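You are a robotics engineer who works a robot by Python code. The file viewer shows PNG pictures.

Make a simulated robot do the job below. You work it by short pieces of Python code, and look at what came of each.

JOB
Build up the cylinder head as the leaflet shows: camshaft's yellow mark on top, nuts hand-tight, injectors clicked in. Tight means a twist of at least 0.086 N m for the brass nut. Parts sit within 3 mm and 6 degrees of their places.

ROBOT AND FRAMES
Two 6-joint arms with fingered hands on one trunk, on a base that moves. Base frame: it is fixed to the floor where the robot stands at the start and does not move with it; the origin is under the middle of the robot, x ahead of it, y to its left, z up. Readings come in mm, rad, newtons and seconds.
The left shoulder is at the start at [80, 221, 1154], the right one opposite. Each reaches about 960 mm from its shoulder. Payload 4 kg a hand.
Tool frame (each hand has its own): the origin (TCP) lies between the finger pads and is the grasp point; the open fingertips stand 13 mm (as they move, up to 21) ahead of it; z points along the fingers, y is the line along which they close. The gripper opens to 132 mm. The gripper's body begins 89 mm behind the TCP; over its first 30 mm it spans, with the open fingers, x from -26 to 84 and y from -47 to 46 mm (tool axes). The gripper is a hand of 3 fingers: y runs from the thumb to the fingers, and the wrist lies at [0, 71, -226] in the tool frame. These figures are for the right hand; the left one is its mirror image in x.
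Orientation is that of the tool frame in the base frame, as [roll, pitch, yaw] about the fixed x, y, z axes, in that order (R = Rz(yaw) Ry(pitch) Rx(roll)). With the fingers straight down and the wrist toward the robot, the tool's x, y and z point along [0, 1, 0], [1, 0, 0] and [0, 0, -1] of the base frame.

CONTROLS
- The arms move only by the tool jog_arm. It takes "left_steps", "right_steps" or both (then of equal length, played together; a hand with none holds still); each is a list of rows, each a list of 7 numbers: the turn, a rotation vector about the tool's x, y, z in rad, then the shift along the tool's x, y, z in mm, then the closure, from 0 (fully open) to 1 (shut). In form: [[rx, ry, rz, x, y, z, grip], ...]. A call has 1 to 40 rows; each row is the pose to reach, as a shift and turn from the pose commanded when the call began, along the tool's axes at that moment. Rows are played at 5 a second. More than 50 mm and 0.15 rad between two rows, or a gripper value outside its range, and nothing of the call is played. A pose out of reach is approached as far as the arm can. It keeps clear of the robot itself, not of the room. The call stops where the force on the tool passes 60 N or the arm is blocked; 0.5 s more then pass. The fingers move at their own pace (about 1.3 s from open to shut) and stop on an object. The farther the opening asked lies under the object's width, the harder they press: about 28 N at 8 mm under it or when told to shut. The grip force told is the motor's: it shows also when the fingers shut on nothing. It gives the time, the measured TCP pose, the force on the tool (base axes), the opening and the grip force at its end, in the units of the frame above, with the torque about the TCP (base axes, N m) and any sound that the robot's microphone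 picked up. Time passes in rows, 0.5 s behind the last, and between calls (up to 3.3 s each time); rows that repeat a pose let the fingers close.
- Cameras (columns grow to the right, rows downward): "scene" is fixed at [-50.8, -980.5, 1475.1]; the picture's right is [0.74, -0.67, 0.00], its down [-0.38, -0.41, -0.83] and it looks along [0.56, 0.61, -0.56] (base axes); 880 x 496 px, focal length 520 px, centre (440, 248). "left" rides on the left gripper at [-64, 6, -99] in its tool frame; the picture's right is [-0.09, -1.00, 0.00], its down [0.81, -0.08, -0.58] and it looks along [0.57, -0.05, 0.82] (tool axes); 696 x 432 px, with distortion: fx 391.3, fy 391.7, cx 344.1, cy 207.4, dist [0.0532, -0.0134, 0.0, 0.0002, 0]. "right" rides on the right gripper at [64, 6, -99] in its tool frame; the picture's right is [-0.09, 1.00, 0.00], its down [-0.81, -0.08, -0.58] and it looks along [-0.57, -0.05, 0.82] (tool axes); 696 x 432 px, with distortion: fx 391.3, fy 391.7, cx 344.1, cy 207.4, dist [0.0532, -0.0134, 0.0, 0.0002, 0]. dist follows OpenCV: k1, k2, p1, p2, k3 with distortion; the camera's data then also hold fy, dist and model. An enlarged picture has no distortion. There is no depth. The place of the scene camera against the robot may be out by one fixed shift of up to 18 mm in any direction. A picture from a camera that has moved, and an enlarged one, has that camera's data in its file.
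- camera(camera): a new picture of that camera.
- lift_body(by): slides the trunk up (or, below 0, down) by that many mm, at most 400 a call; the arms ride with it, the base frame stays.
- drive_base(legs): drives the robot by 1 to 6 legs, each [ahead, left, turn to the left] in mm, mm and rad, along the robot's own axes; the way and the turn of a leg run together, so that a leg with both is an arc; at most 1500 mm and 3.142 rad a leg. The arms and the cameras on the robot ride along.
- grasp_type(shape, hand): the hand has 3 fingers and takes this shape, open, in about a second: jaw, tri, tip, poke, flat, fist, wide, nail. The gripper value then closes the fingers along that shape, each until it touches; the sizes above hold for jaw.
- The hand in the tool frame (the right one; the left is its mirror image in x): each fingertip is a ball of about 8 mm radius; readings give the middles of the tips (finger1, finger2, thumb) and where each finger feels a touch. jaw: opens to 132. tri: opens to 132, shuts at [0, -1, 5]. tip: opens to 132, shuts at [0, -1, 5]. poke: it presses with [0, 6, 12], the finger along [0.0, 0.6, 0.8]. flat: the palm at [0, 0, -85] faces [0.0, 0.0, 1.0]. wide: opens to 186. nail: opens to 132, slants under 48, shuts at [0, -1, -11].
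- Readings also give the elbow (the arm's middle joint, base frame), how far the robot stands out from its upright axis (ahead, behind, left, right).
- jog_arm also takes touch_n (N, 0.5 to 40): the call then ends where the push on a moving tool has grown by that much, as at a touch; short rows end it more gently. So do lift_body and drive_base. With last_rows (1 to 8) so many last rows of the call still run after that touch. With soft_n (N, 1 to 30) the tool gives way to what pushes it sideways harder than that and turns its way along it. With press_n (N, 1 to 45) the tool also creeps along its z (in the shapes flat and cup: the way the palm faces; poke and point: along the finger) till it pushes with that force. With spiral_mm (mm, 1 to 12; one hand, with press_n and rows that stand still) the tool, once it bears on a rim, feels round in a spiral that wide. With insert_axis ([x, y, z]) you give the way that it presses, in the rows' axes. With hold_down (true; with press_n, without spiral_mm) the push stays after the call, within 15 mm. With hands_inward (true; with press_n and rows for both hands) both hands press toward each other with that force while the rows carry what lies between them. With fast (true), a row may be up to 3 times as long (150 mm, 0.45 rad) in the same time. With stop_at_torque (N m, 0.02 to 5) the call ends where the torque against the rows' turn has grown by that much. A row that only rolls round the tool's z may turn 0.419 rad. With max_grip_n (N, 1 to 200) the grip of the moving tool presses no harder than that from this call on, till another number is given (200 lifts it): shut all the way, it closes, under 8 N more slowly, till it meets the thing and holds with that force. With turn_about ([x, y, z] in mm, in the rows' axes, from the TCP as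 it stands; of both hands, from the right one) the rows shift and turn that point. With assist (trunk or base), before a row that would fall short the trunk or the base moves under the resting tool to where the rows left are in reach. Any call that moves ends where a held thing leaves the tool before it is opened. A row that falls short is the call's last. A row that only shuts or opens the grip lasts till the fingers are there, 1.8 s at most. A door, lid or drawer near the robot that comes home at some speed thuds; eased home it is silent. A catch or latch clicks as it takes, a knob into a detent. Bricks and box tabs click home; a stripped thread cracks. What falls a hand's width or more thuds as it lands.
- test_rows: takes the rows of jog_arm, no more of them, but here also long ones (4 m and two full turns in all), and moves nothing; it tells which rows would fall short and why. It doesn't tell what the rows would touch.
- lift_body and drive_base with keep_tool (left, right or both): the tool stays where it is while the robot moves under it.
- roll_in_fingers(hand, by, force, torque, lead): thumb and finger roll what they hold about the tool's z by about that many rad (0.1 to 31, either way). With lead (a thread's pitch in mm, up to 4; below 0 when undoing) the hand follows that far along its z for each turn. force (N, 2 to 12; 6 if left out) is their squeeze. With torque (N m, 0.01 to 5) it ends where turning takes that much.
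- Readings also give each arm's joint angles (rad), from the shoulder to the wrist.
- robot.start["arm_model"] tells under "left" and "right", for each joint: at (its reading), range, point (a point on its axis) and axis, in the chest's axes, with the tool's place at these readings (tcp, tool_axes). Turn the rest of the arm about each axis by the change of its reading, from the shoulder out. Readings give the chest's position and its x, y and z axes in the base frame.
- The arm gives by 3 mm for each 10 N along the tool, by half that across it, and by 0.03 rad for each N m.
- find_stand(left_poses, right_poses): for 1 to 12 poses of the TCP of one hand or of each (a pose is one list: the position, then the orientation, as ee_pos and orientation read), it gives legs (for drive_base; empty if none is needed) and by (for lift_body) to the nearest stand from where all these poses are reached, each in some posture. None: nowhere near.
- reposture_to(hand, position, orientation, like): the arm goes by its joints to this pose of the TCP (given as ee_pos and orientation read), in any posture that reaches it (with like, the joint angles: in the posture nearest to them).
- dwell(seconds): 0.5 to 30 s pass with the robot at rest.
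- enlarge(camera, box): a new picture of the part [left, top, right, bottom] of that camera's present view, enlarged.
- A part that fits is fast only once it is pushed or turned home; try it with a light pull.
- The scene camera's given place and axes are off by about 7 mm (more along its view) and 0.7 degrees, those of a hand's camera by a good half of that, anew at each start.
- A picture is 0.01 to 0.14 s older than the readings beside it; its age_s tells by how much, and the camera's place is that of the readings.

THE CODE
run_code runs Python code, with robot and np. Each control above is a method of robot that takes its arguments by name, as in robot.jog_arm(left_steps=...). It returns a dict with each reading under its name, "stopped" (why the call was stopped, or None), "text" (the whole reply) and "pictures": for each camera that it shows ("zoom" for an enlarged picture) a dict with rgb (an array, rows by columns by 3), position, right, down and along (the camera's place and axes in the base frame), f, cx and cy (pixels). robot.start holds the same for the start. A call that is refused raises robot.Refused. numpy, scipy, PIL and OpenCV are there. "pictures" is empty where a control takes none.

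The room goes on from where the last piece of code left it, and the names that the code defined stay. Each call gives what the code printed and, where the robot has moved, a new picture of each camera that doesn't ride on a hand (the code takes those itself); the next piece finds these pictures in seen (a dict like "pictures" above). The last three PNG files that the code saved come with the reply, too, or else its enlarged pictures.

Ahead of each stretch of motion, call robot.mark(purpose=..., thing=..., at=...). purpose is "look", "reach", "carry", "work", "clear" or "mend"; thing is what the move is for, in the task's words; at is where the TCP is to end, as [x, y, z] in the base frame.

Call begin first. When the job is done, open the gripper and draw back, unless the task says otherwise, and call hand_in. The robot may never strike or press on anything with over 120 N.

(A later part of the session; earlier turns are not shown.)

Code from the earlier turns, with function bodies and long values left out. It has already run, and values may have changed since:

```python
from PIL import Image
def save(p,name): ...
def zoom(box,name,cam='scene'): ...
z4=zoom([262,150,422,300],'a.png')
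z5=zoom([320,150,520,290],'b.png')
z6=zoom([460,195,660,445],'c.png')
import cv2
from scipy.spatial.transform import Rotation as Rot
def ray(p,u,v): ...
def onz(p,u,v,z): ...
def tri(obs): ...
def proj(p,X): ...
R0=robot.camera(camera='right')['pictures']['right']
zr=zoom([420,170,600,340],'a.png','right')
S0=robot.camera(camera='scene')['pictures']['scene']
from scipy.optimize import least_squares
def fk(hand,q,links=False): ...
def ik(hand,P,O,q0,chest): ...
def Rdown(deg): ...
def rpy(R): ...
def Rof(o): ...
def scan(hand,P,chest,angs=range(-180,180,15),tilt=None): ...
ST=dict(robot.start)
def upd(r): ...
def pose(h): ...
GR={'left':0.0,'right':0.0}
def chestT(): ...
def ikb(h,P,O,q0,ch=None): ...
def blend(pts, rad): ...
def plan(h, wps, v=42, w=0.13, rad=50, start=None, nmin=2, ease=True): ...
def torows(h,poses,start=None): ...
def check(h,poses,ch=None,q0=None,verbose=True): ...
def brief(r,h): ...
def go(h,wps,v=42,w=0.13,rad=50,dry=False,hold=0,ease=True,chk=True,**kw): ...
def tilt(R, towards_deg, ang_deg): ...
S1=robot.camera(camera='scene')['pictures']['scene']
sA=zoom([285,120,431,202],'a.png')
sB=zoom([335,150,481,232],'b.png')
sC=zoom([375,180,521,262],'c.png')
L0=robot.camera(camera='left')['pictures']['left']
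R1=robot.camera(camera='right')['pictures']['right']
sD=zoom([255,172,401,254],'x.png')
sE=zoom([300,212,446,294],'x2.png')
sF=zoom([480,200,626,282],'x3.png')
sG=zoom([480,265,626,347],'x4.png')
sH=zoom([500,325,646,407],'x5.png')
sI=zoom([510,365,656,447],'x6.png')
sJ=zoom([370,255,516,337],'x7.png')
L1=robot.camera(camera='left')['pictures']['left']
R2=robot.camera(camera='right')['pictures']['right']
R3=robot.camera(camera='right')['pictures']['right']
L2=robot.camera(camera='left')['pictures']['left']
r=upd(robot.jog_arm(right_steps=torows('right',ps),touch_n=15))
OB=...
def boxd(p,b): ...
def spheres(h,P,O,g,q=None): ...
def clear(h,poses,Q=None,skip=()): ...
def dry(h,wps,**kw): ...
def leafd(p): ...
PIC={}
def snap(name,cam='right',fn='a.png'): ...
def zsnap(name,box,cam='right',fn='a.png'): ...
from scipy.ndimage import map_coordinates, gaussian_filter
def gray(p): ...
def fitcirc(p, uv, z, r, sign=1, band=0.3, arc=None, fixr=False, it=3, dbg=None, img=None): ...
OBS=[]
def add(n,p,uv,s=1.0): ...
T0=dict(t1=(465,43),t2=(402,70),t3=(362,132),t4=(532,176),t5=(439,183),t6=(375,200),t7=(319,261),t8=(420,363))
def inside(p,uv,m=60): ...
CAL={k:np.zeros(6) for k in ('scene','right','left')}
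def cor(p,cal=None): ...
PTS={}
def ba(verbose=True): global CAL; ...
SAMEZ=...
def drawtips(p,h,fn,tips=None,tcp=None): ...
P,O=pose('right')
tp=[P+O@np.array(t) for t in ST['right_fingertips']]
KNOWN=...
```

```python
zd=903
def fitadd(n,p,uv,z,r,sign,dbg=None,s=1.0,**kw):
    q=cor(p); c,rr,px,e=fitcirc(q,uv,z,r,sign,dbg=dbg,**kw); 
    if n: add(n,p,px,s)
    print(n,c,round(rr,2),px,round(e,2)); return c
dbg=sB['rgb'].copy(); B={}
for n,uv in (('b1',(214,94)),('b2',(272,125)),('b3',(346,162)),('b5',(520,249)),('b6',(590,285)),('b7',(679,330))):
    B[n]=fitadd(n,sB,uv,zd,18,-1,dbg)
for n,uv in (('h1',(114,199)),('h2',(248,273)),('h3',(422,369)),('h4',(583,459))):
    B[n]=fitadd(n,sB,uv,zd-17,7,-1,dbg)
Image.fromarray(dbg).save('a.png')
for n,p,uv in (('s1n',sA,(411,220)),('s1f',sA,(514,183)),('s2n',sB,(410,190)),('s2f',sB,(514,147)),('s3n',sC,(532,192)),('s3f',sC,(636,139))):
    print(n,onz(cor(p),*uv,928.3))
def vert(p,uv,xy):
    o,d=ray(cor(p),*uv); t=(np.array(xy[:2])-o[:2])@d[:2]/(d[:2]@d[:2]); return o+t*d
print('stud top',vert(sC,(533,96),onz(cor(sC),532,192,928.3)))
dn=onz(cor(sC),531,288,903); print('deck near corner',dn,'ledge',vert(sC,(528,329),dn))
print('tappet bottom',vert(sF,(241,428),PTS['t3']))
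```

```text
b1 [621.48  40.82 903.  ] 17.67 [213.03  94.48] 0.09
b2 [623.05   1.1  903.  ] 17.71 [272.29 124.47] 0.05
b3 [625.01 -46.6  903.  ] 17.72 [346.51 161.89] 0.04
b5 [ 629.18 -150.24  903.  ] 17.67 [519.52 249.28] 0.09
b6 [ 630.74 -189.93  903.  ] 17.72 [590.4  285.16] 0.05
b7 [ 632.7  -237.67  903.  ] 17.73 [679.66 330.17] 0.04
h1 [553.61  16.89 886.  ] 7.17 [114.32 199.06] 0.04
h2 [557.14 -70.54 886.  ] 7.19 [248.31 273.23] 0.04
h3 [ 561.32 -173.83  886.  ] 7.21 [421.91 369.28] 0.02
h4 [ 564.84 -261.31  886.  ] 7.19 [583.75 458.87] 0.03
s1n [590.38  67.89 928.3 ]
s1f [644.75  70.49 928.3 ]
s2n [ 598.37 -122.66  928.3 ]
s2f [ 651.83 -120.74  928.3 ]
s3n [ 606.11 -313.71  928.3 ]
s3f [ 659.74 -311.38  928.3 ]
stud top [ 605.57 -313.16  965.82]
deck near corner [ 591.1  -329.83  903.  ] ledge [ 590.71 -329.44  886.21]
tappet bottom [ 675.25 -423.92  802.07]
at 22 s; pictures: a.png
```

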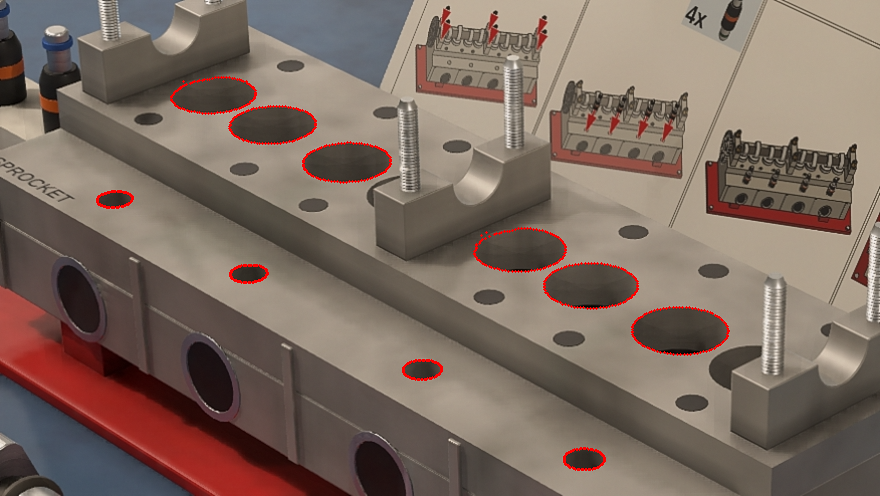

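```python
OB.update({'head':([535,-335,800],[695,95,903]),'ped1':([577,58,900],[660,80,967]),'ped2':([584,-132,900],[667,-111,967]),'ped3':([592,-323,900],[674,-302,967]),
 'cam':([385,-330,800],[445,110,885]),'spr':([360,80,800],[460,115,900]),'rack':([610,150,800],[655,360,885])})
def pick_tappet(c,head,pre=(),ztop=827.5,dryrun=False,O=None,**kw):
    O=Rdown(head) if O is None else O; P=np.array([c[0],c[1],ztop-0.5])-1.1*O[:,1]
    wps=list(pre)+[(P+[0,0,45],O,0.52),(P,O,0.55)]
    ps=plan('right',wps,rad=35); ps+=[(P,O,0.55),(P,O,0.85)]
    e,Q=check('right',ps); print(clear('right',ps,Q,skip=('table',)))
    if dryrun or e>5: return
    robot.mark(purpose='reach',thing='tappet',at=P.round().tolist())
    r=upd(robot.jog_arm(right_steps=torows('right',ps),max_grip_n=18)); GR['right']=0.85; brief(r,'right'); print(ST['right_fingertips'])
pick_tappet(PTS['t3'],150)
p=snap('g1'); p=zsnap('s_g1',[450,205,596,287],'scene',fn='b.png')
```

```text
right rows 7 ikerr 0.0 qmin [-0.12  0.25  1.73 -0.41 -1.65 -2.65] qmax [-0.11  0.38  1.88 -0.39 -1.41 -2.55] low elbow [ 289. -430.  950.]
{'head': (39, 'fing', 2), 'ped3': (39, 'body', 6)}
t=24.7 right stop=None pos=[ 677.  -425.4  827.9] head=150.0 z=[0.002, -0.001, -1.0] F=[-0.8, 0.4, -0.5] T=[0.0, -0.01, -0.04] w=19.8 gf=0.2
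    {'left_mean force': [0.0, -0.03, 0.02], 'right_mean force': [0.11, 0.11, -0.09], "right joints allow a turn about the tool's z of": [1.047, -0.349], 'stops so far': '1, the hardest at 98 N'}
[[11.6, 17.6, 4.9], [-11.9, 16.8, 4.7], [0.2, -15.1, 2.8]]
at 25 s; pictures: scene, a.png, b.png
```

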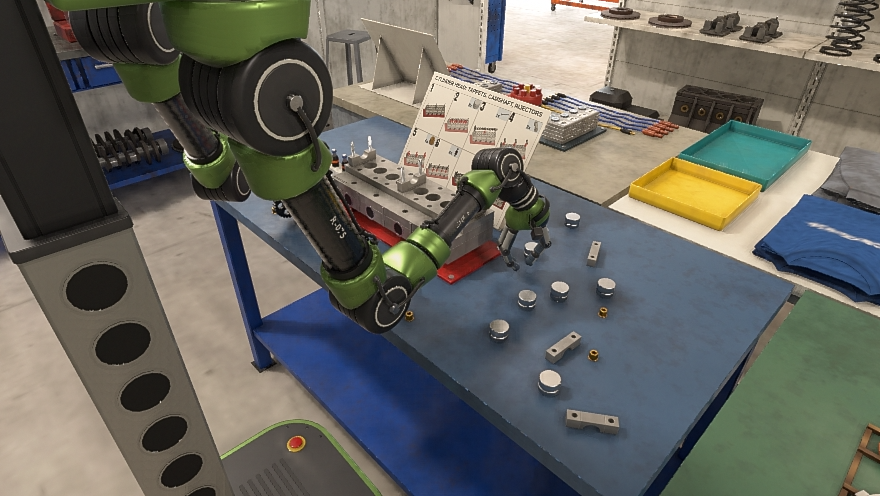

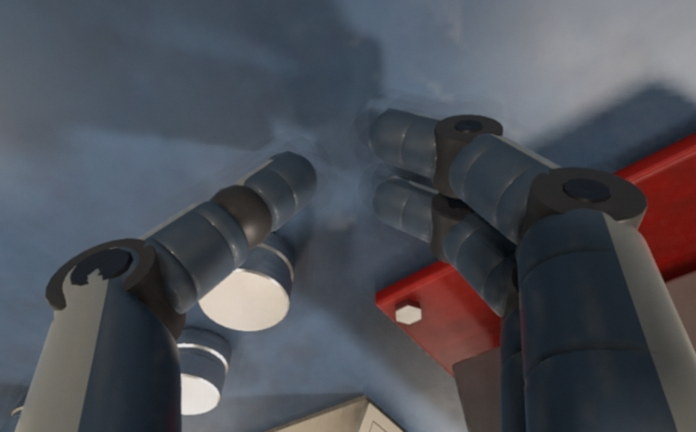

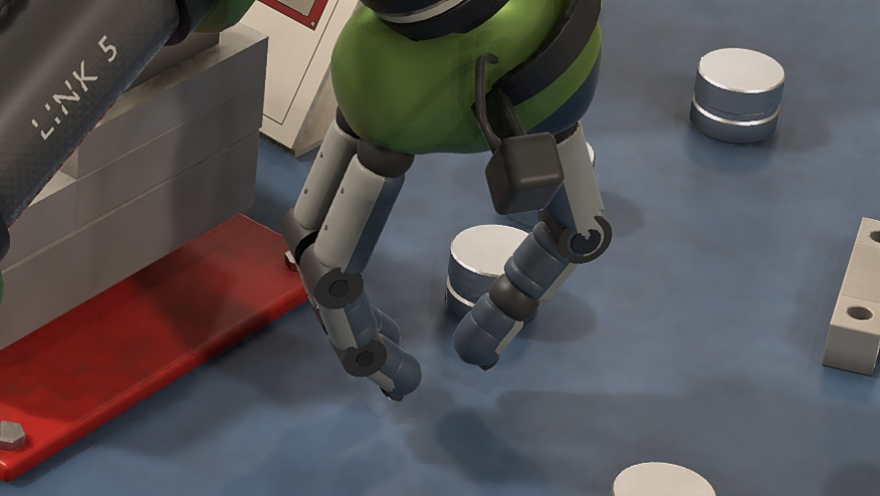

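```python
p=zsnap('g1a',[150,230,450,432],fn='a.png')
p=zsnap('g1b',[220,80,500,260],fn='b.png')
print(r['text'][-1500:] if False else ST['text'])
q=cor(PIC['g1'])
for n in ('t2','bFR','t3'): print(n,proj(q,PTS[n]))
drawtips(PIC['s_g1'],'right','c.png')
```

```text
clock: 24.7
left_ee_pos: [451.2, 317.0, 1061.4]
left_orientation: [-2.912, -0.127, -0.268]
left_ft_force: [0.6, 1.5, -0.5]
left_mean force: [0.0, -0.03, 0.02]
left_ft_torque: [0.02, 0.03, -0.01]
left_grip_width: 132.0
left_grip_force: 0.1
left_shape: jaw
left_fingertips: [[-12.0, 74.1, 4.6], [12.6, 74.0, 5.1], [0.0, -74.9, 3.8]]
left_joint angles: [0.723, 0.318, 0.0, 2.443, -0.396, -1.861, -2.801]
left_elbow: [271.2, 99.9, 964.0]
right_ee_pos: [677.0, -425.4, 827.9]
right_orientation: [-3.139, 0.0, -2.095]
right_ft_force: [-0.8, 0.4, -0.5]
right_mean force: [0.11, 0.11, -0.09]
right_ft_torque: [0.0, -0.01, -0.04]
right_grip_width: 19.8
right_grip_force: 0.2
right_shape: jaw
right_fingertips: [[11.6, 17.6, 4.9], [-11.9, 16.8, 4.7], [0.2, -15.1, 2.8]]
right_joint angles: [-0.112, 0.246, 0.0, 1.744, -0.403, -1.407, -2.552]
right_elbow: [285.3, -431.2, 948.3]
right joints allow a turn about the tool's z of: [1.047, -0.349]
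trunk travel left (down, up): [-557.0, 283.0]
robot x, y, heading: [78.2, -226.4, 0.012]
stands out: [655.0, 290.0, 625.0, 299.0]
chest position: [81.6, -224.6, 1304.3]
chest axes: [[1.0, 0.0082, -0.0022], [-0.0082, 1.0, -0.0007], [0.0022, 0.0008, 1.0]]
stops so far: 1, the hardest at 98 N
t2 [180.95 395.27]
bFR [409.22 313.51]
t3 [349.56 183.07]
[396.95 375.53] 22.79361993264528
[377.81 336.54] 22.4064884932352
[474.81 341.  ] 22.51474103803233
at 25 s; pictures: a.png, b.png, c.png
```

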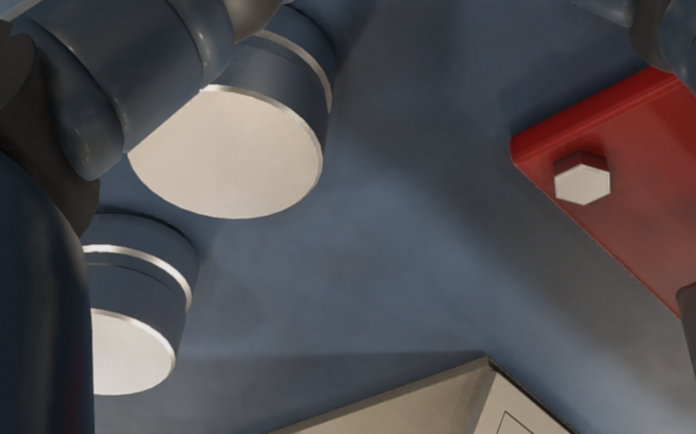

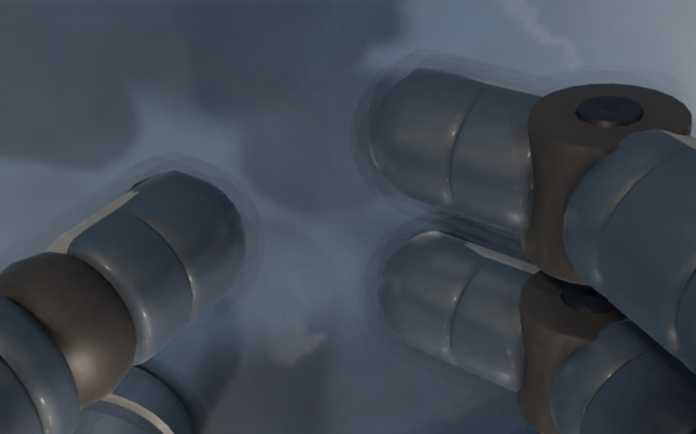

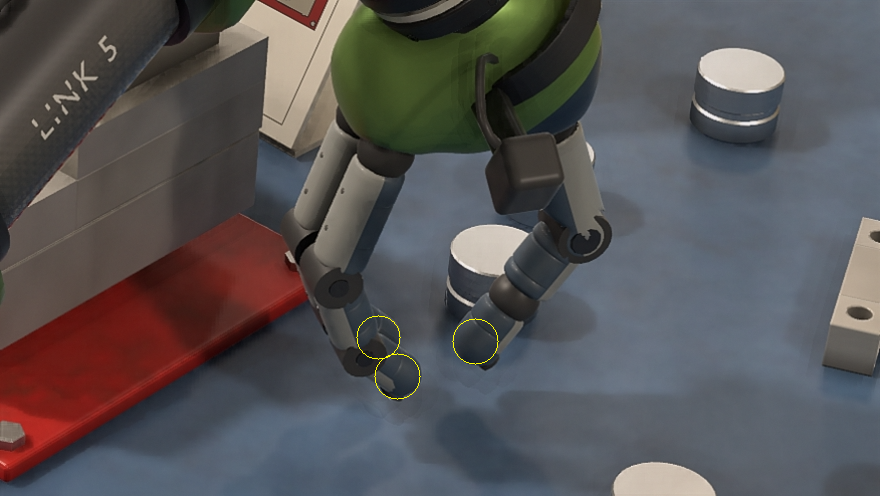

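```python
p=PIC['g1a']; q=cor(p); dbg=p['rgb'].copy()
c=fitadd(None,p,(226,152),827.6,17.4,1,dbg,arc=[(-20,110),(110,200)])
Image.fromarray(dbg).save('c.png')
c2=fitadd(None,PIC['s_g1'],(492,252),827.6,17.4,1,arc=[(0,220)])
t3b=(c+c2)/2
P,O=pose('right')
robot.mark(purpose='mend',thing='tappet that slid out of the pinch',at=[t3b[0],t3b[1],870])
go('right',[(P+[0,0,45],None,0.7),((t3b[0]+1,t3b[1]-0.5,872),Rdown(150),0.4)],rad=30)
r=upd(robot.grasp_type(shape='tri',hand='right')); GR['right']=0; brief(r,'right'); print(ST['right_fingertips'])
p=snap('h2')
```

```text
None [ 737.78 -403.22  827.6 ] 17.19 [223.52 155.39] 0.07
None [ 737.84 -403.85  827.6 ] 17.62 [498.38 250.63] 0.09
t=26.1 right stop=None pos=[ 737.5 -406.7  871.1] head=150.0 z=[-0.0, -0.002, -1.0] F=[-0.7, -0.1, 0.1] T=[-0.02, -0.01, 0.01] w=78.0 gf=0.0
    {"right joints allow a turn about the tool's z of": [1.047, -0.349], 'stops so far': '1, the hardest at 98 N'}
t=27.0 right stop=None pos=[ 737.6 -406.8  870.7] head=150.0 z=[0.001, -0.0, -1.0] F=[-0.3, -0.3, 0.4] T=[0.01, -0.01, -0.02] w=129.7 gf=0.1
    {'stops so far': '1, the hardest at 98 N'}
[[11.8, 72.1, 4.6], [-12.4, 71.5, 5.1], [0.2, -73.8, 4.3]]
at 27 s; pictures: scene, c.png, a.png
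```

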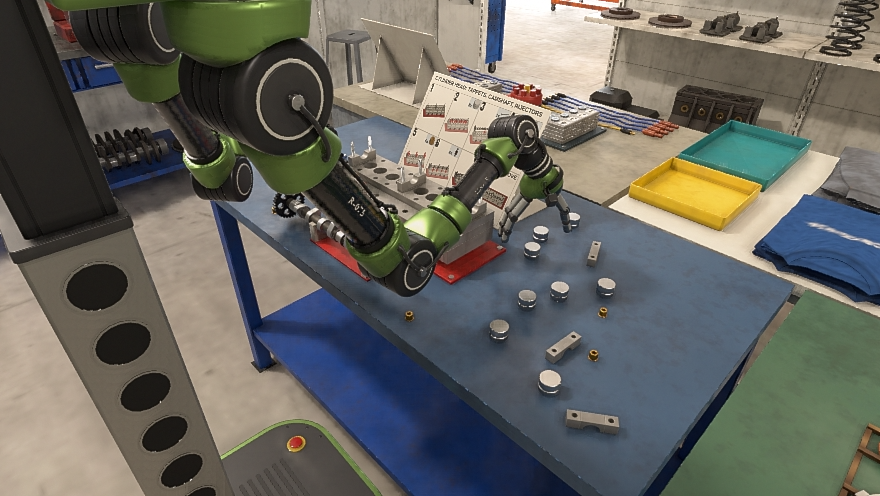

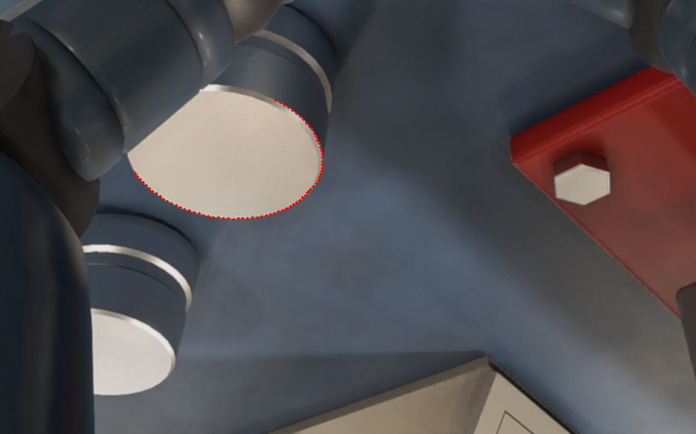

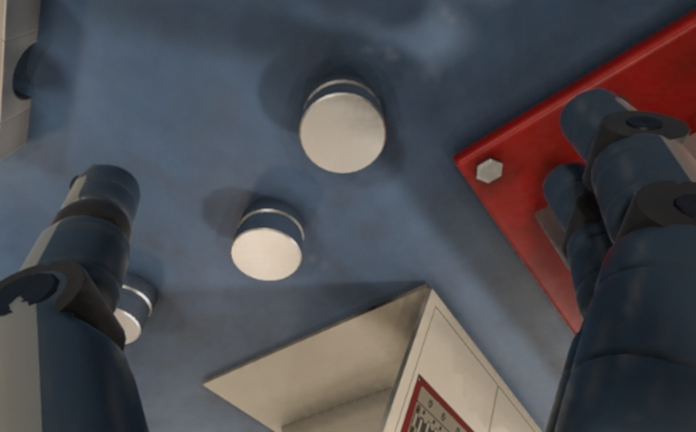

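```python
p=zsnap('h2a',[210,60,510,290],fn=None); q=cor(p)
c=fitadd('t3b',p,proj(q,t3b),827.6,17.4,1)
c2=fitadd('t2',p,proj(q,PTS['t2']),827.6,17.4,1)
add('t3b',PIC['g1a'],(223.52,155.39)); add('t3b',PIC['s_g1'],(498.38,250.63),1.5); add('bFR',PIC['g1a'],(582,183),1.5); add('bFR',PIC['h2'],(488,171),1)
add('lfc',PIC['h2'],(203,384),1); SAMEZ[0].append('t3b')
ba(False); print(PTS['t3b'],PTS['t2'],PTS['bFR']); print(ST['robot x, y, heading'],ST['left_ee_pos'])
O=Rdown(150); P=np.array([*PTS['t3b'][:2],PTS['t3b'][2]-5])-1.1*O[:,1]
robot.mark(purpose='reach',thing='tappet',at=P.round().tolist())
go('right',[(P+[0,0,30],O,0.5),(P,O,0.62)],v=12,hold=1); print(P,ST['right_fingertips'])
p=snap('g2'); drawtips(p,'right','a.png')
```

```text
t3b [ 738.47 -402.34  827.6 ] 17.11 [315.02 140.67] 0.09
t2 [ 806.07 -371.81  827.6 ] 17.13 [171.07 368.24] 0.17
scene [-6.27  4.16 -2.86] [-0.09 -0.16 -0.5 ] +- [3.79 3.38 3.51] [0.17 0.19 0.14]
right [1.52 2.12 0.69] [-0.25  0.12  0.06] +- [0.6  0.58 0.81] [0.13 0.12 0.16]
left [ 0.61 -0.45 -1.19] [-0.05 -0.03 -0.21] +- [2.26 1.92 2.06] [0.25 0.27 0.22]
[ 738.56 -402.78  827.43] [ 806.42 -372.14  827.44] [ 697.75 -343.76  813.05]
[78.2, -226.4, 0.012] [451.3, 317.0, 1061.3]
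t=29.0 right stop=None pos=[ 740.2 -402.4  821.3] head=150.0 z=[0.001, -0.0, -1.0] F=[0.5, 0.2, -0.7] T=[0.01, 0.01, 0.0] w=49.6 gf=0.0
    {"right joints allow a turn about the tool's z of": [1.396, -0.349], 'stops so far': '1, the hardest at 98 N'}
[ 739.51 -403.33  822.43] [[12.4, 32.3, 4.5], [-12.3, 31.8, 5.0], [0.4, -33.0, 4.4]]
[442.53 124.24] 27.57674510706503
[436.42 194.59] 24.41571968462569
[231.28 177.95] 25.289402467696988
at 29 s; pictures: scene, a.png
```

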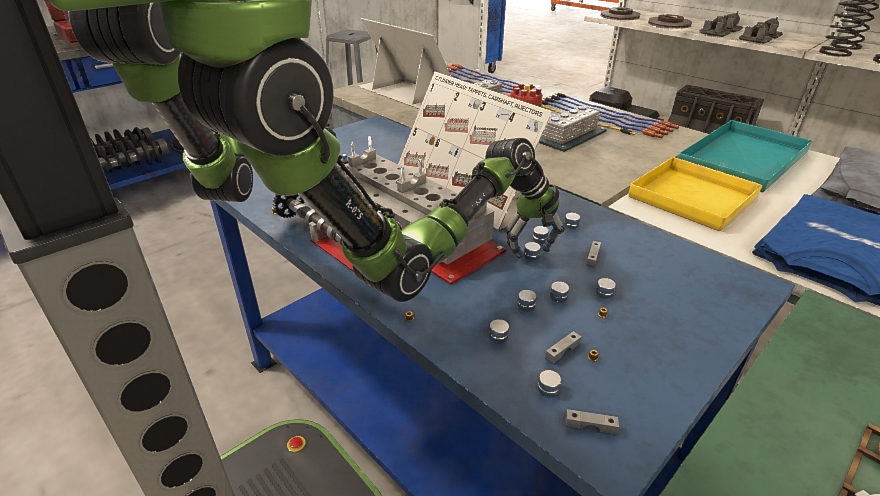

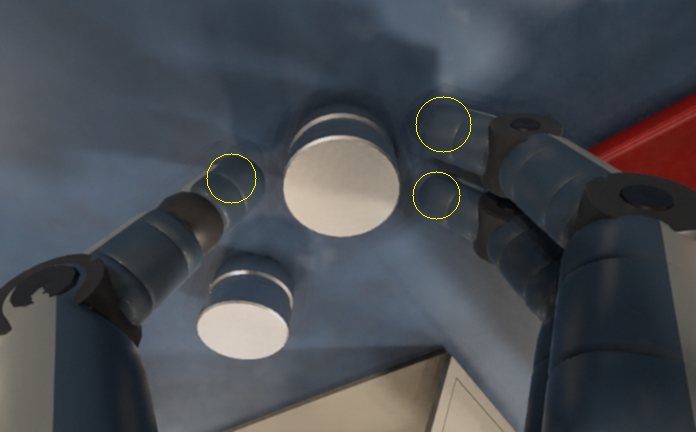

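```python
def intool(h,X):
    P,O=pose(h); return O.T@(np.array(X)-P)
p=zsnap('g2a',[240,90,440,260],fn=None); q=cor(p)
c=fitadd('t3b',p,proj(q,PTS['t3b']),827.4,17.2,1); print(intool('right',c))
def grip(h,g,n=None,extra=0,**kw):
    if n: kw['max_grip_n']=n
    r=upd(robot.jog_arm(**{h+'_steps':[[0,0,0,0,0,0,g]]*(1+extra)},**kw)); GR[h]=g; brief(r,h); print(ST[h+'_fingertips']); return r
r=grip('right',1.0,7)
p=snap('g3'); drawtips(p,'right','a.png')
```

```text
t3b [ 739.29 -400.71  827.4 ] 16.88 [350.36 258.67] 0.08
[-1.01  1.63 -6.1 ]
t=30.5 right stop=None pos=[ 740.3 -402.5  821.2] head=150.0 z=[0.001, -0.0, -1.0] F=[0.5, -0.7, 0.3] T=[-0.03, 0.02, 0.0] w=30.0 gf=7.4
    {'left_mean force': [-0.21, 0.24, 0.19], 'right_mean force': [0.09, -0.03, 0.18], 'right_touch': [[8.7, 17.1, 5.7], [-8.8, 16.9, 4.6], [-0.5, -15.9, 3.6]], "right joints allow a turn about the tool's z of": [1.396, -0.349], 'stops so far': '1, the hardest at 98 N'}
[[11.8, 21.8, 5.2], [-11.7, 21.9, 5.4], [0.1, -22.2, 3.3]]
[405.73 128.28] 27.23153780126504
[405.9  194.61] 24.32663150707501
[264.99 177.8 ] 25.56342892887093
at 31 s; pictures: scene, a.png
```

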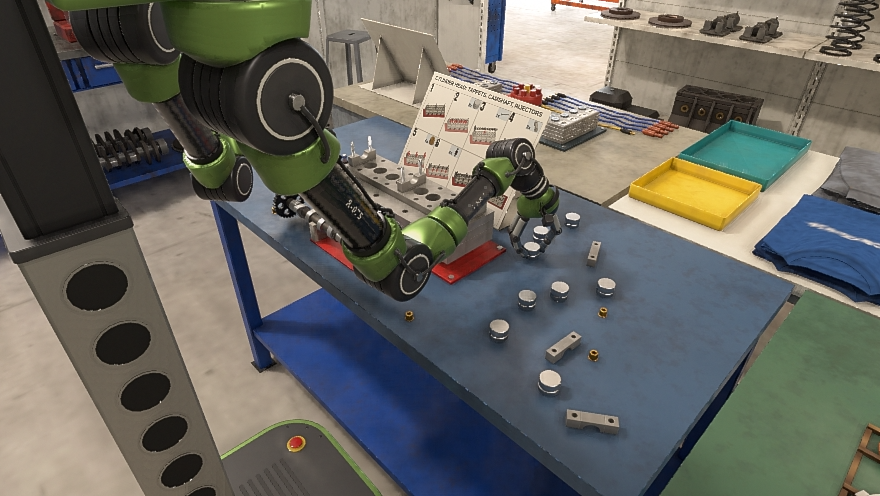

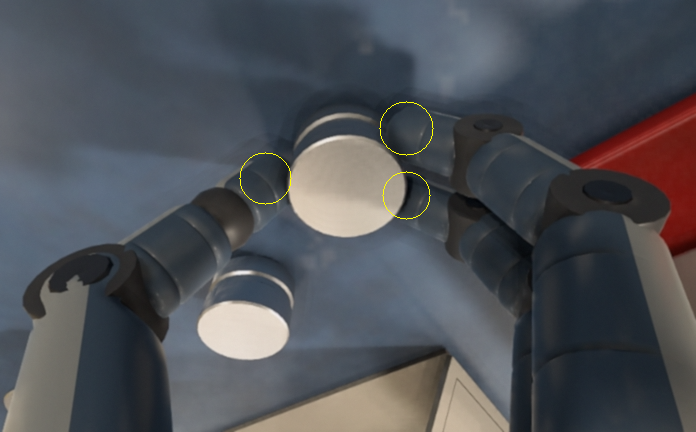

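```python
BY=dict(b1=160,b2=120,b3=72,b4=32,b5=-32,b6=-72,b7=-120,b8=-160)
def head_from_scene(zd=903):
    E=[];Y=[]
    for n,p,u,v,s in OBS:
        if n in BY and p is sB: E.append(onz(cor(p),u,v,zd)[:2]);Y.append(BY[n])
    E=np.array(E);Y=np.array(Y); k=np.polyfit(Y,E,1); return k[1],np.degrees(np.arctan2(-k[0][0],k[0][1])),np.linalg.norm(k[0])
HC,HA,sc=head_from_scene(902.7); print(HC,HA,sc); ZD=902.7
def H(x,y,z=0):
    a=np.radians(HA); return np.array([HC[0]+x*np.cos(a)-y*np.sin(a),HC[1]+x*np.sin(a)+y*np.cos(a),ZD+z])
P,O=pose('right'); O1=Rdown(182.3); Pb=H(0,-72,45)-1.7*O1[:,1]
wps=[(P+[0,0,60],O,None),((715,-355,1005),Rdown(162),None),((Pb[0]+5,Pb[1]-15,1005),O1,None),(Pb,O1,None)]
ps,Q=dry('right',wps)
robot.mark(purpose='carry',thing='tappet to bore 6',at=Pb.round().tolist())
go('right',wps); print(Pb,ST['right_fingertips'])
p=snap('i1'); p=zsnap('i1a',[200,0,500,432],fn='b.png')
```

```text
[ 627.82 -117.41] 2.3727327219362233 0.9984865383361079
right rows 12 ikerr 0.0 qmin [-0.56  0.43  1.5  -0.42 -1.77 -2.82] qmax [-0.14  0.55  1.91 -0.31 -1.37 -2.5 ] low elbow [ 322. -344.  979.]
{'table': (26, 'fing', 0), 'head': (32, 'fing', 11), 'ped2': (38, 'fing', 11), 'ped3': (25, 'fing', 6), 'cam': (39, 'elbow', 10)}
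t=33.4 right stop=None pos=[ 634.9 -189.9  948. ] head=-177.9 z=[-0.003, -0.003, -1.0] F=[-0.5, 0.0, -0.9] T=[-0.01, 0.01, 0.01] w=28.1 gf=7.1
    {'right_touch': [[8.9, 15.3, 5.2], [-9.0, 17.4, 5.5], [0.0, -16.3, 3.7]], "right joints allow a turn about the tool's z of": [0.873, -0.175], 'stops so far': '1, the hardest at 98 N'}
[ 632.5  -189.28  947.7 ] [[11.8, 21.8, 5.2], [-11.7, 21.9, 5.4], [-0.3, -21.7, 4.0]]
at 33 s; pictures: scene, a.png, b.png
```

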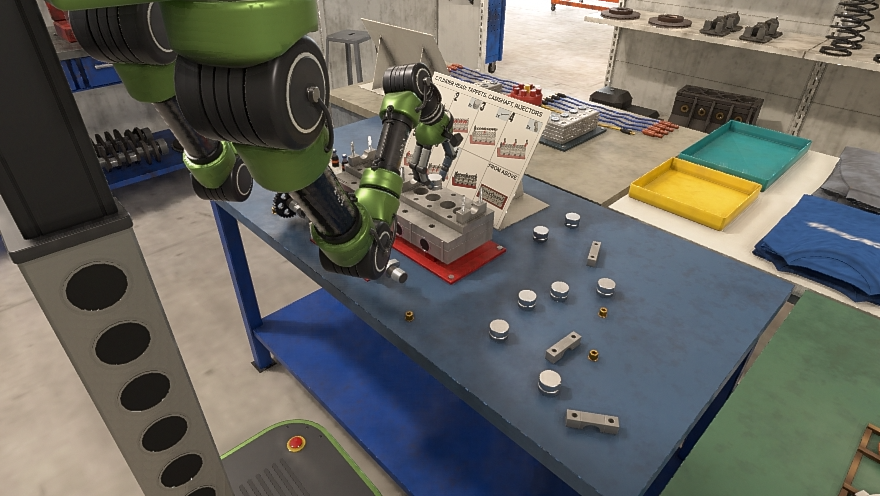

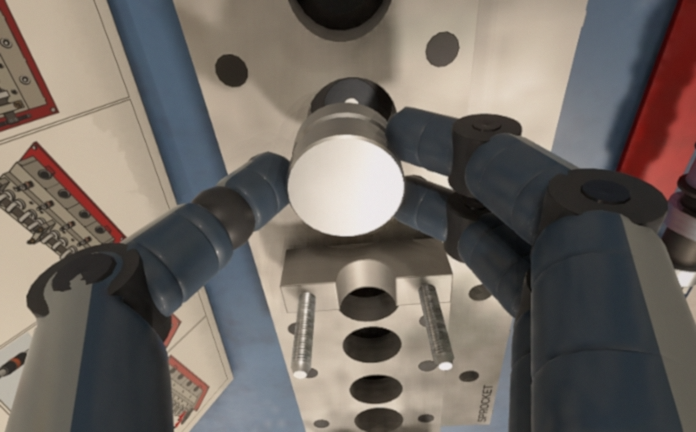

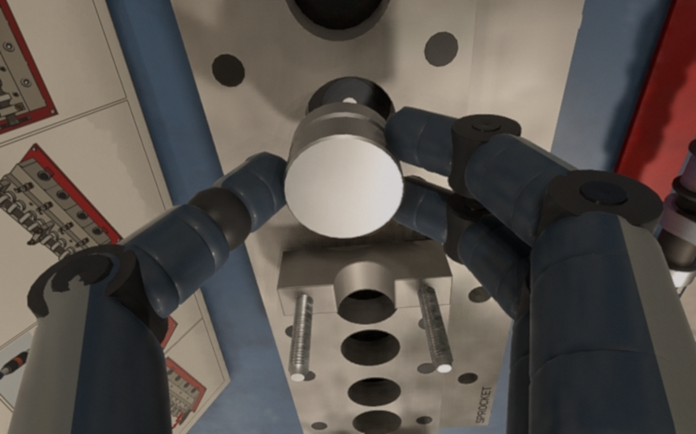

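```python
p=PIC['i1']; q=cor(p)
for uv in ((232,70),(443,49),(481,292),(468,376)): X=onz(q,*uv,ZD); print(X,proj(cor(sB),X))
pa=zsnap('i1b',[200,0,480,175],fn=None); pb=zsnap('i1c',[270,245,500,432],fn=None); pc=zsnap('i1d',[260,90,440,250],fn=None)
da=pa['rgb'].copy(); db=pb['rgb'].copy()
for n,uv in (('d6f',(232,70)),('d6n',(443,49))):
    X=onz(q,*uv,ZD); fitadd(n,pa,proj(cor(pa),X),ZD,5.5,-1,da); fitadd(n,sB,proj(cor(sB),X),ZD,5.5,-1)
fitadd('b6',pa,proj(cor(pa),H(0,-72)),ZD,17.8,-1,da,arc=[(200,340)],fixr=True,s=2,band=0.15)
fitadd('b7',pa,proj(cor(pa),H(0,-120)),ZD,17.8,-1,da,arc=[(20,160)],fixr=True,s=2,band=0.15)
for n in ('b3','b2'): fitadd(n,pb,proj(cor(pb),H(0,BY[n])),ZD,17.8,-1,db)
Image.fromarray(da).save('a.png');Image.fromarray(db).save('b.png')
ps_=zsnap('s_i1',[370,140,516,222],'scene',fn='c.png')
```

```text
[ 672.64 -211.68  902.7 ] [711.65 271.72]
[ 596.8  -214.63  902.7 ] [566.31 339.29]
[565.26 -88.82 902.7 ] [292.2  244.96]
[562.81 -10.77 902.7 ] [170.85 178.21]
d6f [ 672.89 -211.4   902.7 ] 5.86 [ 78.99 174.97] 0.04
d6f [ 673.71 -211.38  902.7 ] 5.9 [713.17 270.56] 0.04
d6n [ 597.11 -214.46  902.7 ] 5.87 [600.41 122.87] 0.04
d6n [ 597.83 -214.63  902.7 ] 5.93 [568.43 338.38] 0.05
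b6 [ 630.06 -189.19  902.7 ] 17.8 [377.4  301.63] 0.02
b7 [ 631.96 -236.99  902.7 ] 17.8 [346.96 -42.  ] 0.02
b3 [624.31 -45.79 902.7 ] 17.69 [317.42 235.63] 0.04
b2 [622.38   1.99 902.7 ] 17.66 [326.53 337.72] 0.05
at 33 s; pictures: a.png, b.png, c.png
```

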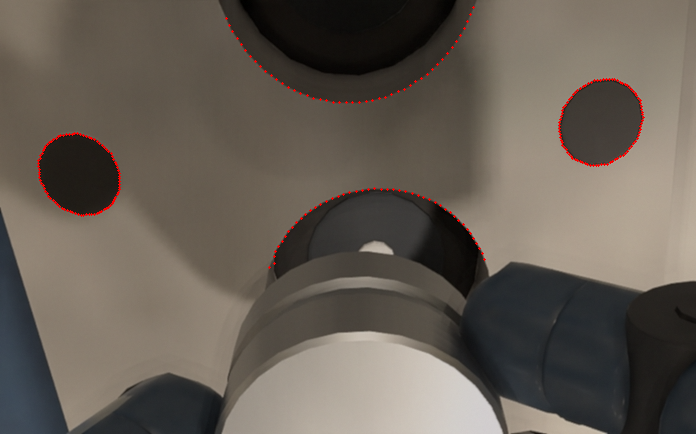

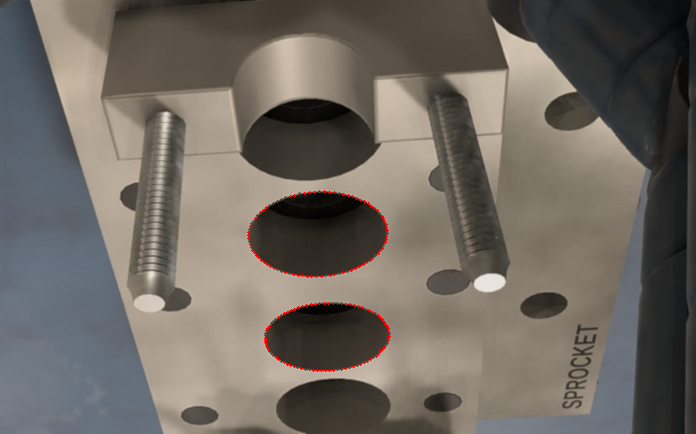

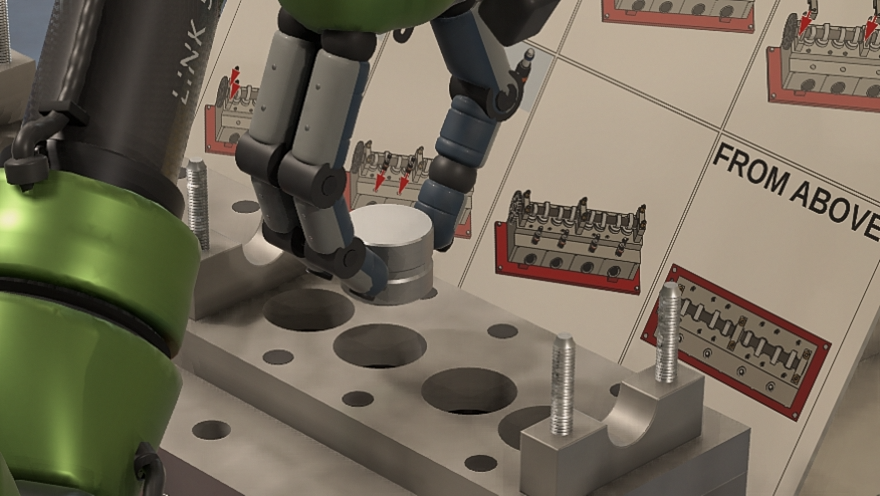

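```python
add('s2nt',pb,(489,283),1.5);add('s2ft',pb,(149,303),1.5);add('s2nt',sB,(407,101),2);add('s2ft',sB,(513,59),2)
SAMEZ.append(list(BY)+['d6f','d6n'])
ba(False)
for n in ('b2','b3','b6','b7','d6f','d6n','s2nt','s2ft'): print(n,PTS[n])
ZD=PTS['b6'][2]; HC,HA,sc=head_from_scene(ZD); print(HC,HA,sc,ZD)
def drawc(im,q,c,r,n=(0,0,1),col=(255,0,0),k=72):
    n=np.array(n,float); n/=np.linalg.norm(n); a=np.cross(n,[1,0.01,0.02] if abs(n[0])<0.9 else [0,0,1]); a/=np.linalg.norm(a); b=np.cross(n,a)
    for t in np.linspace(0,2*np.pi,k,endpoint=False):
        uv=proj(q,np.array(c)+r*(a*np.cos(t)+b*np.sin(t)))
        if np.all(np.abs(uv)<5000): cv2.circle(im,tuple(np.round(uv).astype(int).tolist()),1,col,-1)
P,O=pose('right'); q=cor(pc)
for zt_ in (-5,-6,-7):
    c=fitadd(None,pc,proj(q,P+O@[0,1.7,zt_]),P[2]-zt_,17.2,1,arc=[(0,180)]); print(intool('right',c))
c=fitadd(None,ps_,(390,224),P[2]+6,17.2,1,arc=[(-70,100)]); print(intool('right',c))
for pp,fn in ((pc,'a.png'),(ps_,'b.png')):
    im=pp['rgb'].copy(); q=cor(pp)
    drawc(im,q,P+O@[0,1.7,-6],17.4); drawc(im,q,P+O@[0,1.7,19.5],17.4,col=(0,255,0)); drawc(im,q,H(0,-72),17.8,col=(0,0,255))
    Image.fromarray(im).save(fn)
```

```text
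scene [-5.51  4.18 -4.18] [-0.09 -0.21 -0.56] +- [3.67 3.09 1.85] [0.15 0.18 0.1 ]
right [1.4  1.8  0.62] [-0.34  0.13 -0.03] +- [0.57 0.55 0.78] [0.12 0.11 0.15]
left [ 0.73 -0.93 -1.68] [-0.02 -0.05 -0.2 ] +- [2.06 1.8  2.04] [0.24 0.26 0.22]
b2 [622.11   2.3  902.92]
b3 [624.15 -45.61 902.92]
b6 [ 630.22 -189.35  902.93]
b7 [ 632.26 -237.14  902.93]
d6f [ 673.09 -211.49  902.93]
d6n [ 597.36 -214.69  902.93]
s2nt [ 600.16 -118.52  963.82]
s2ft [ 654.02 -116.46  963.99]
[ 627.2  -117.45] 2.4617706606876273 0.9987756541550699 902.9280154882092
None [ 633.05 -189.78  953.  ] 16.75 [336.02 274.3 ] 0.02
[-0.18  1.86 -4.99]
None [ 633.02 -190.42  954.  ] 16.57 [336.01 274.31] 0.01
[ 0.47  1.92 -5.99]
None [ 632.99 -191.07  955.  ] 16.4 [336.05 274.3 ] 0.02
[ 1.12  1.97 -6.99]
None [ 632.4  -190.86  954.  ] 16.74 [386.31 223.28] 0.05
[ 0.88  2.56 -5.99]
at 33 s; pictures: a.png, b.png
```

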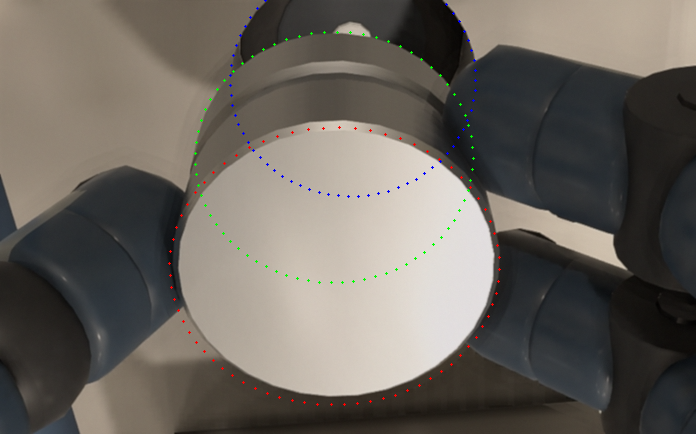

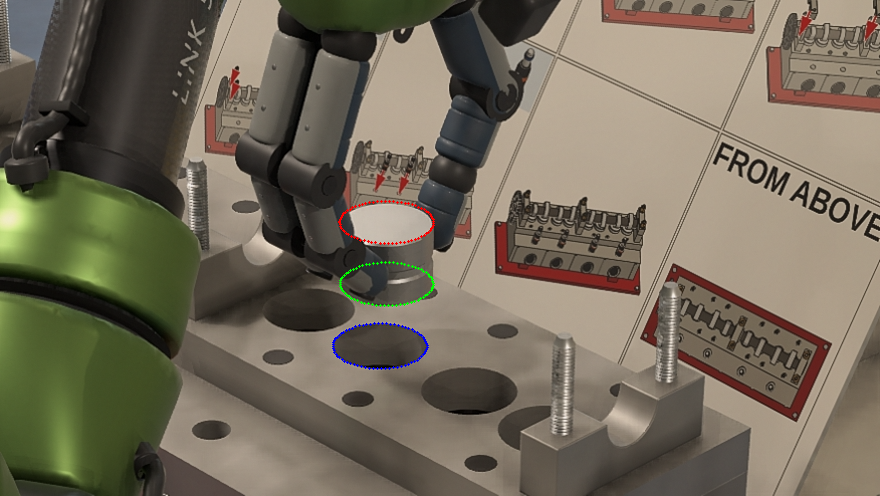

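```python
TT=np.array([0.3,1.9,19.7])
O1=Rdown(182.4); Pb=H(0,-72,3.5)-O1@TT
robot.mark(purpose='carry',thing='tappet into bore 6',at=(Pb-[0,0,9]).round().tolist())
go('right',[(Pb,O1,None)],v=12); P,O=pose('right'); print('err',P+O@TT-H(0,-72))
pc=zsnap('i2',[200,0,500,250],fn=None); ps_=zsnap('s_i2',[400,165,473,215],'scene',fn=None)
for pp,fn in ((pc,'a.png'),(ps_,'b.png')):
    im=pp['rgb'].copy(); q=cor(pp)
    drawc(im,q,P+O@TT,17.4,col=(0,255,0)); drawc(im,q,H(0,-72),17.8,col=(0,0,255))
    for n in ('d6f','d6n'): drawc(im,q,PTS[n],5.9,k=24)
    Image.fromarray(im).save(fn)
```

```text
t=34.7 right stop=None pos=[ 631.5 -187.1  925.8] head=-177.4 z=[0.002, 0.004, -1.0] F=[-0.7, 0.0, -0.7] T=[0.01, 0.0, 0.02] w=28.1 gf=7.1
    {'right_touch': [[9.2, 16.5, 5.0], [-9.3, 16.6, 4.8], [-0.6, -16.3, 3.8]], "right joints allow a turn about the tool's z of": [0.873, -0.175], 'stops so far': '1, the hardest at 98 N'}
err [-0.63  1.98  3.17]
at 35 s; pictures: scene, a.png, b.png
```

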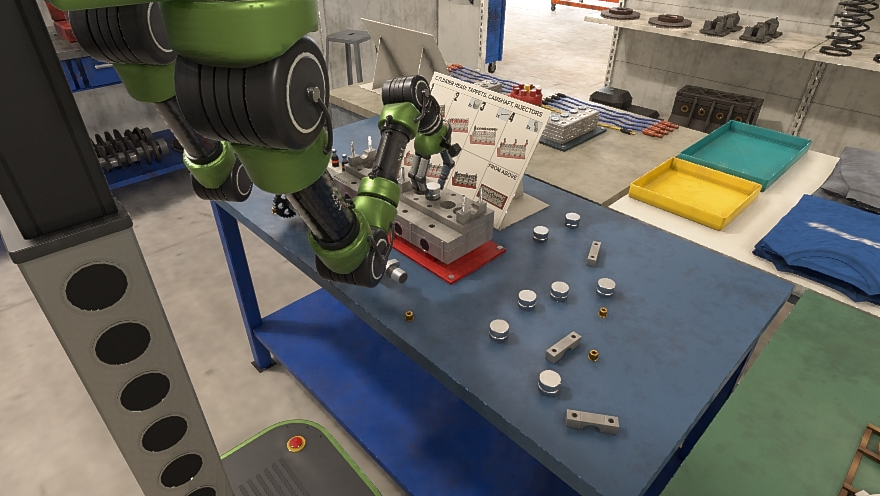

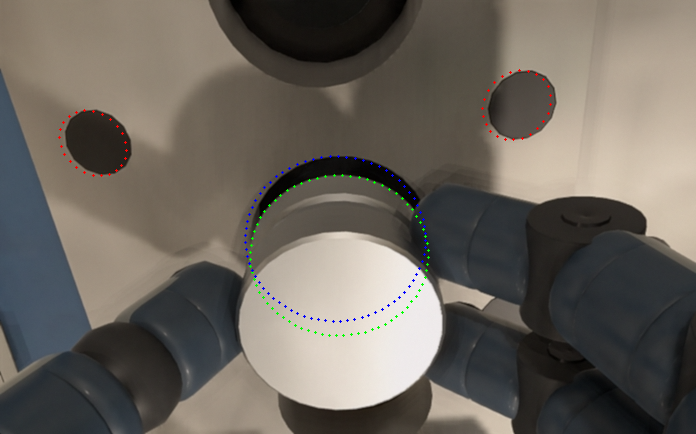

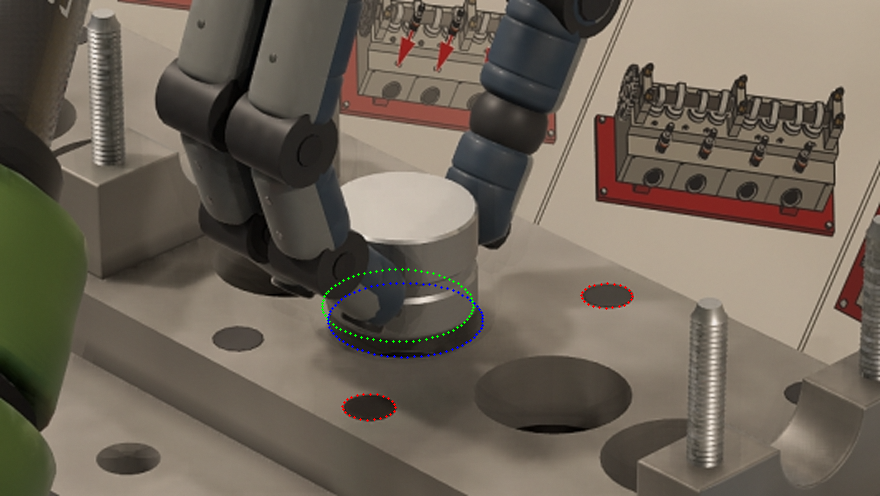

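```python
def toH(X):
    a=np.radians(HA); d=np.array(X[:2])-HC; return np.array([d[0]*np.cos(a)+d[1]*np.sin(a),-d[0]*np.sin(a)+d[1]*np.cos(a),X[2]-ZD])
q=cor(sB)
for uv in [(148,118),(290,66),(244,168),(386,112),(313,205),(456,146),(488,296),(633,232),(568,338),(713,271),(692,402)]:
    c,rr,px,e=fitcirc(q,uv,ZD,5.9,-1); print(toH(c),round(rr,2))
for uv in [(114,199),(248,273),(422,369),(583,459)]:
    c,rr,px,e=fitcirc(q,uv,ZD-17,7.2,-1); print('inj',toH(c),round(rr,2))
```

```text
[-33.99 159.8    0.  ] 5.91
[ 41.96 159.95   0.  ] 5.96
[-34.01  95.84   0.  ] 5.94
[41.78 96.18  0.  ] 5.79
[-33.98  51.93   0.  ] 5.92
[42.04 52.1   0.  ] 5.94
[-34.02 -52.01   0.  ] 5.93
[ 42.04 -51.8    0.  ] 5.89
[-34.02 -95.92   0.  ] 5.94
[ 42.   -95.82   0.  ] 5.9
[ -33.95 -159.83    0.  ] 5.89
inj [-69.12 138.1  -17.  ] 7.2
inj [-69.11  50.34 -17.  ] 7.22
inj [-69.07 -53.3  -17.  ] 7.23
inj [ -69.07 -141.07  -17.  ] 7.22
at 35 s; pictures: none, as the robot has not moved
```

```python
DOTS=[(x,y) for x in (-34,42) for y in (160,96,52,-52,-96,-160)]
FILLED=set()
def deck_circles():
    C=[(H(x,y),5.95) for x,y in DOTS]+[(H(0,y),17.8) for n,y in BY.items() if n not in FILLED]
    return C
def track(p,circles,rng=3.0,sign=-1,maxd=220,dz=True,dbg=None,minc=3.0):
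    # returns world shift d such that circles+d match the picture
    q=cor(p); g=gray(p); Hh,W=g.shape; d=np.zeros(3); cam=np.array(q['position'])
    for it,rg in enumerate((rng,1.5,0.8)):
        S=[]
        for c,r in circles:
            if np.linalg.norm(c-cam)>maxd and p['cam']!='scene': continue
            if (c-cam)@q['along']<30: continue
            for t in np.linspace(0,2*np.pi,int(18+2.5*r),endpoint=False):
                e=np.array([np.cos(t),np.sin(t),0]); X=c+d+e*r; a0=proj(q,X-e*rg); a1=proj(q,X+e*rg)
                if min(*a0,*a1)<2 or max(a0[0],a1[0])>W-3 or max(a0[1],a1[1])>Hh-3: continue
                L=np.linalg.norm(a1-a0); px=a0+(a1-a0)*np.linspace(0,1,41)[:,None]
                v=map_coordinates(g,[px[:,1],px[:,0]],order=3,prefilter=False); dv=-np.gradient(v)*40/L; dv=dv*sign if sign else np.abs(dv)
                j=dv.argmax()
                if j<2 or j>38 or dv[j]<minc: continue
                S.append((c,r,px[j]))
        if len(S)<10: print('track: too few'); return None
        rays=np.array([ray(q,*s[2])[1] for s in S]); Cc=np.array([s[0] for s in S]); rr=np.array([s[1] for s in S])
        def f(x):
            t=(Cc[:,2]+x[2]-cam[2])/rays[:,2]; E=cam[:2]+rays[:,:2]*t[:,None]
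            return np.r_[np.linalg.norm(E-Cc[:,:2]-x[:2],axis=1)-rr, x[2]*(0.3 if dz else 100)]
        if it==0:
            best=min(((np.minimum(np.abs(f(np.array([a,b,0]))),0.5).sum(),a,b) for a in np.arange(-rg,rg+.01,.25) for b in np.arange(-rg,rg+.01,.25)))
            d=np.array([best[1],best[2],0.])
        s=least_squares(f,d,loss='cauchy',f_scale=0.12); d=s.x
    inl=np.abs(s.fun[:-1])<0.25
    if dbg is not None:
        for k,sx in zip(inl,S): cv2.circle(dbg,tuple(np.round(sx[2]).astype(int).tolist()),1,(0,255,0) if k else (255,0,0),-1)
    print('track',d,'inliers',int(inl.sum()),'/',len(S)); return d
def tappet_in_hand(p,dbg=None,ztop=-6.0):
    P,O=pose('right'); q=cor(p); hd=np.degrees(np.arctan2(-O[1,0],-O[0,0]))
    c,rr,px,e=fitcirc(q,proj(q,P+O@[0,1.8,ztop]),P[2]-ztop,16.7,1,arc=[(hd-80,hd+80)],dbg=dbg,band=0.2)
    # scale so that the face radius is 16.7
    cam=np.array(q['position']); c=cam+(c-cam)*16.68/rr
    return intool('right',c),rr,e
pc=PIC['i2']; dbg=pc['rgb'].copy(); d=track(pc,deck_circles(),dbg=dbg); print(tappet_in_hand(pc,dbg)); Image.fromarray(dbg).save('a.png')
dbg=PIC['i1a']['rgb'].copy(); track(PIC['i1a'],deck_circles(),dbg=dbg); Image.fromarray(dbg).save('b.png')
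P,O=pose('right'); print('err',P+O@TT-H(0,-72)-d)
```

```text
track [-1.02  0.2  -0.47] inliers 133 / 136
(array([ 0.36,  2.06, -5.67]), 16.62181960324356, 0.027790345926504756)
track [-0.05  0.33 -1.02] inliers 120 / 127
err [0.38 1.79 3.64]
at 35 s; pictures: a.png, b.png
```

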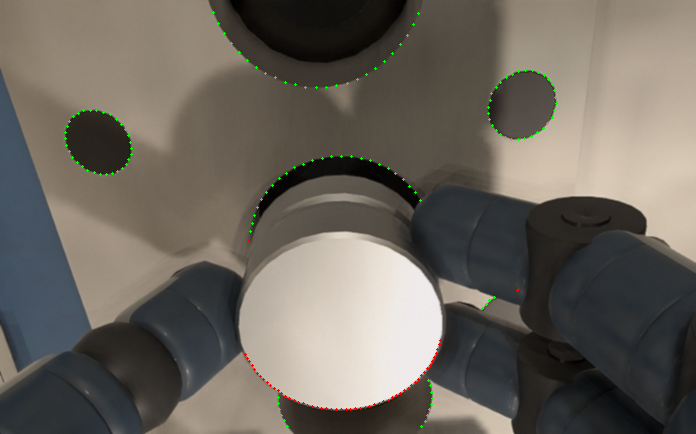

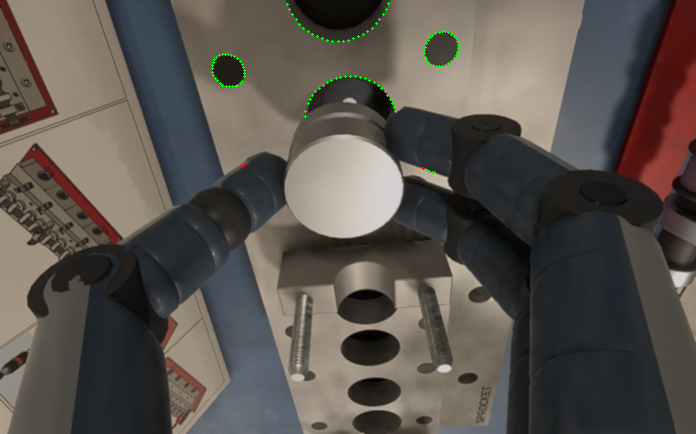

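```python
def rel(h,ds,g=None,**kw):
    # world-frame shifts from the commanded pose
    P,O=pose(h); gs=[GR[h] if g is None else g]*len(ds) if not isinstance(g,(list,tuple)) else g
    rows=[[0,0,0,*map(float,O.T@np.array(d,float)),float(gg)] for d,gg in zip(ds,gs)]
    r=upd(robot.jog_arm(**{h+'_steps':rows},**kw)); GR[h]=gs[-1]; brief(r,h); return r
e=np.array([-0.3,-1.8,0])
r=rel('right',[e+[0,0,-z] for z in (1,2.5,4,6,8,9.5)],touch_n=3)
pc=zsnap('i3',[200,0,500,250],fn=None); dbg=pc['rgb'].copy(); d=track(pc,deck_circles(),dbg=dbg); print(tappet_in_hand(pc,dbg)); Image.fromarray(dbg).save('a.png')
P,O=pose('right'); print('err',P+O@TT-H(0,-72)-d)
ps_=zsnap('s_i3',[400,165,473,215],'scene',fn='b.png')
```

```text
t=36.3 right stop=None pos=[ 630.7 -188.8  918.4] head=-177.5 z=[0.002, 0.004, -1.0] F=[1.0, -0.8, -0.6] T=[0.03, 0.01, 0.02] w=28.1 gf=7.2
    {'right_touch': [[9.0, 16.2, 5.1], [-7.4, 15.6, 5.3], [-0.1, -15.7, 4.1]], "right joints allow a turn about the tool's z of": [1.047, -0.175], 'stops so far': '1, the hardest at 98 N'}
track [-0.88  0.03 -0.03] inliers 116 / 123
(array([ 0.41,  1.86, -4.58]), 16.429925350370034, 0.03503010977528653)
err [-0.55  0.25 -4.2 ]
at 36 s; pictures: scene, a.png, b.png
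```

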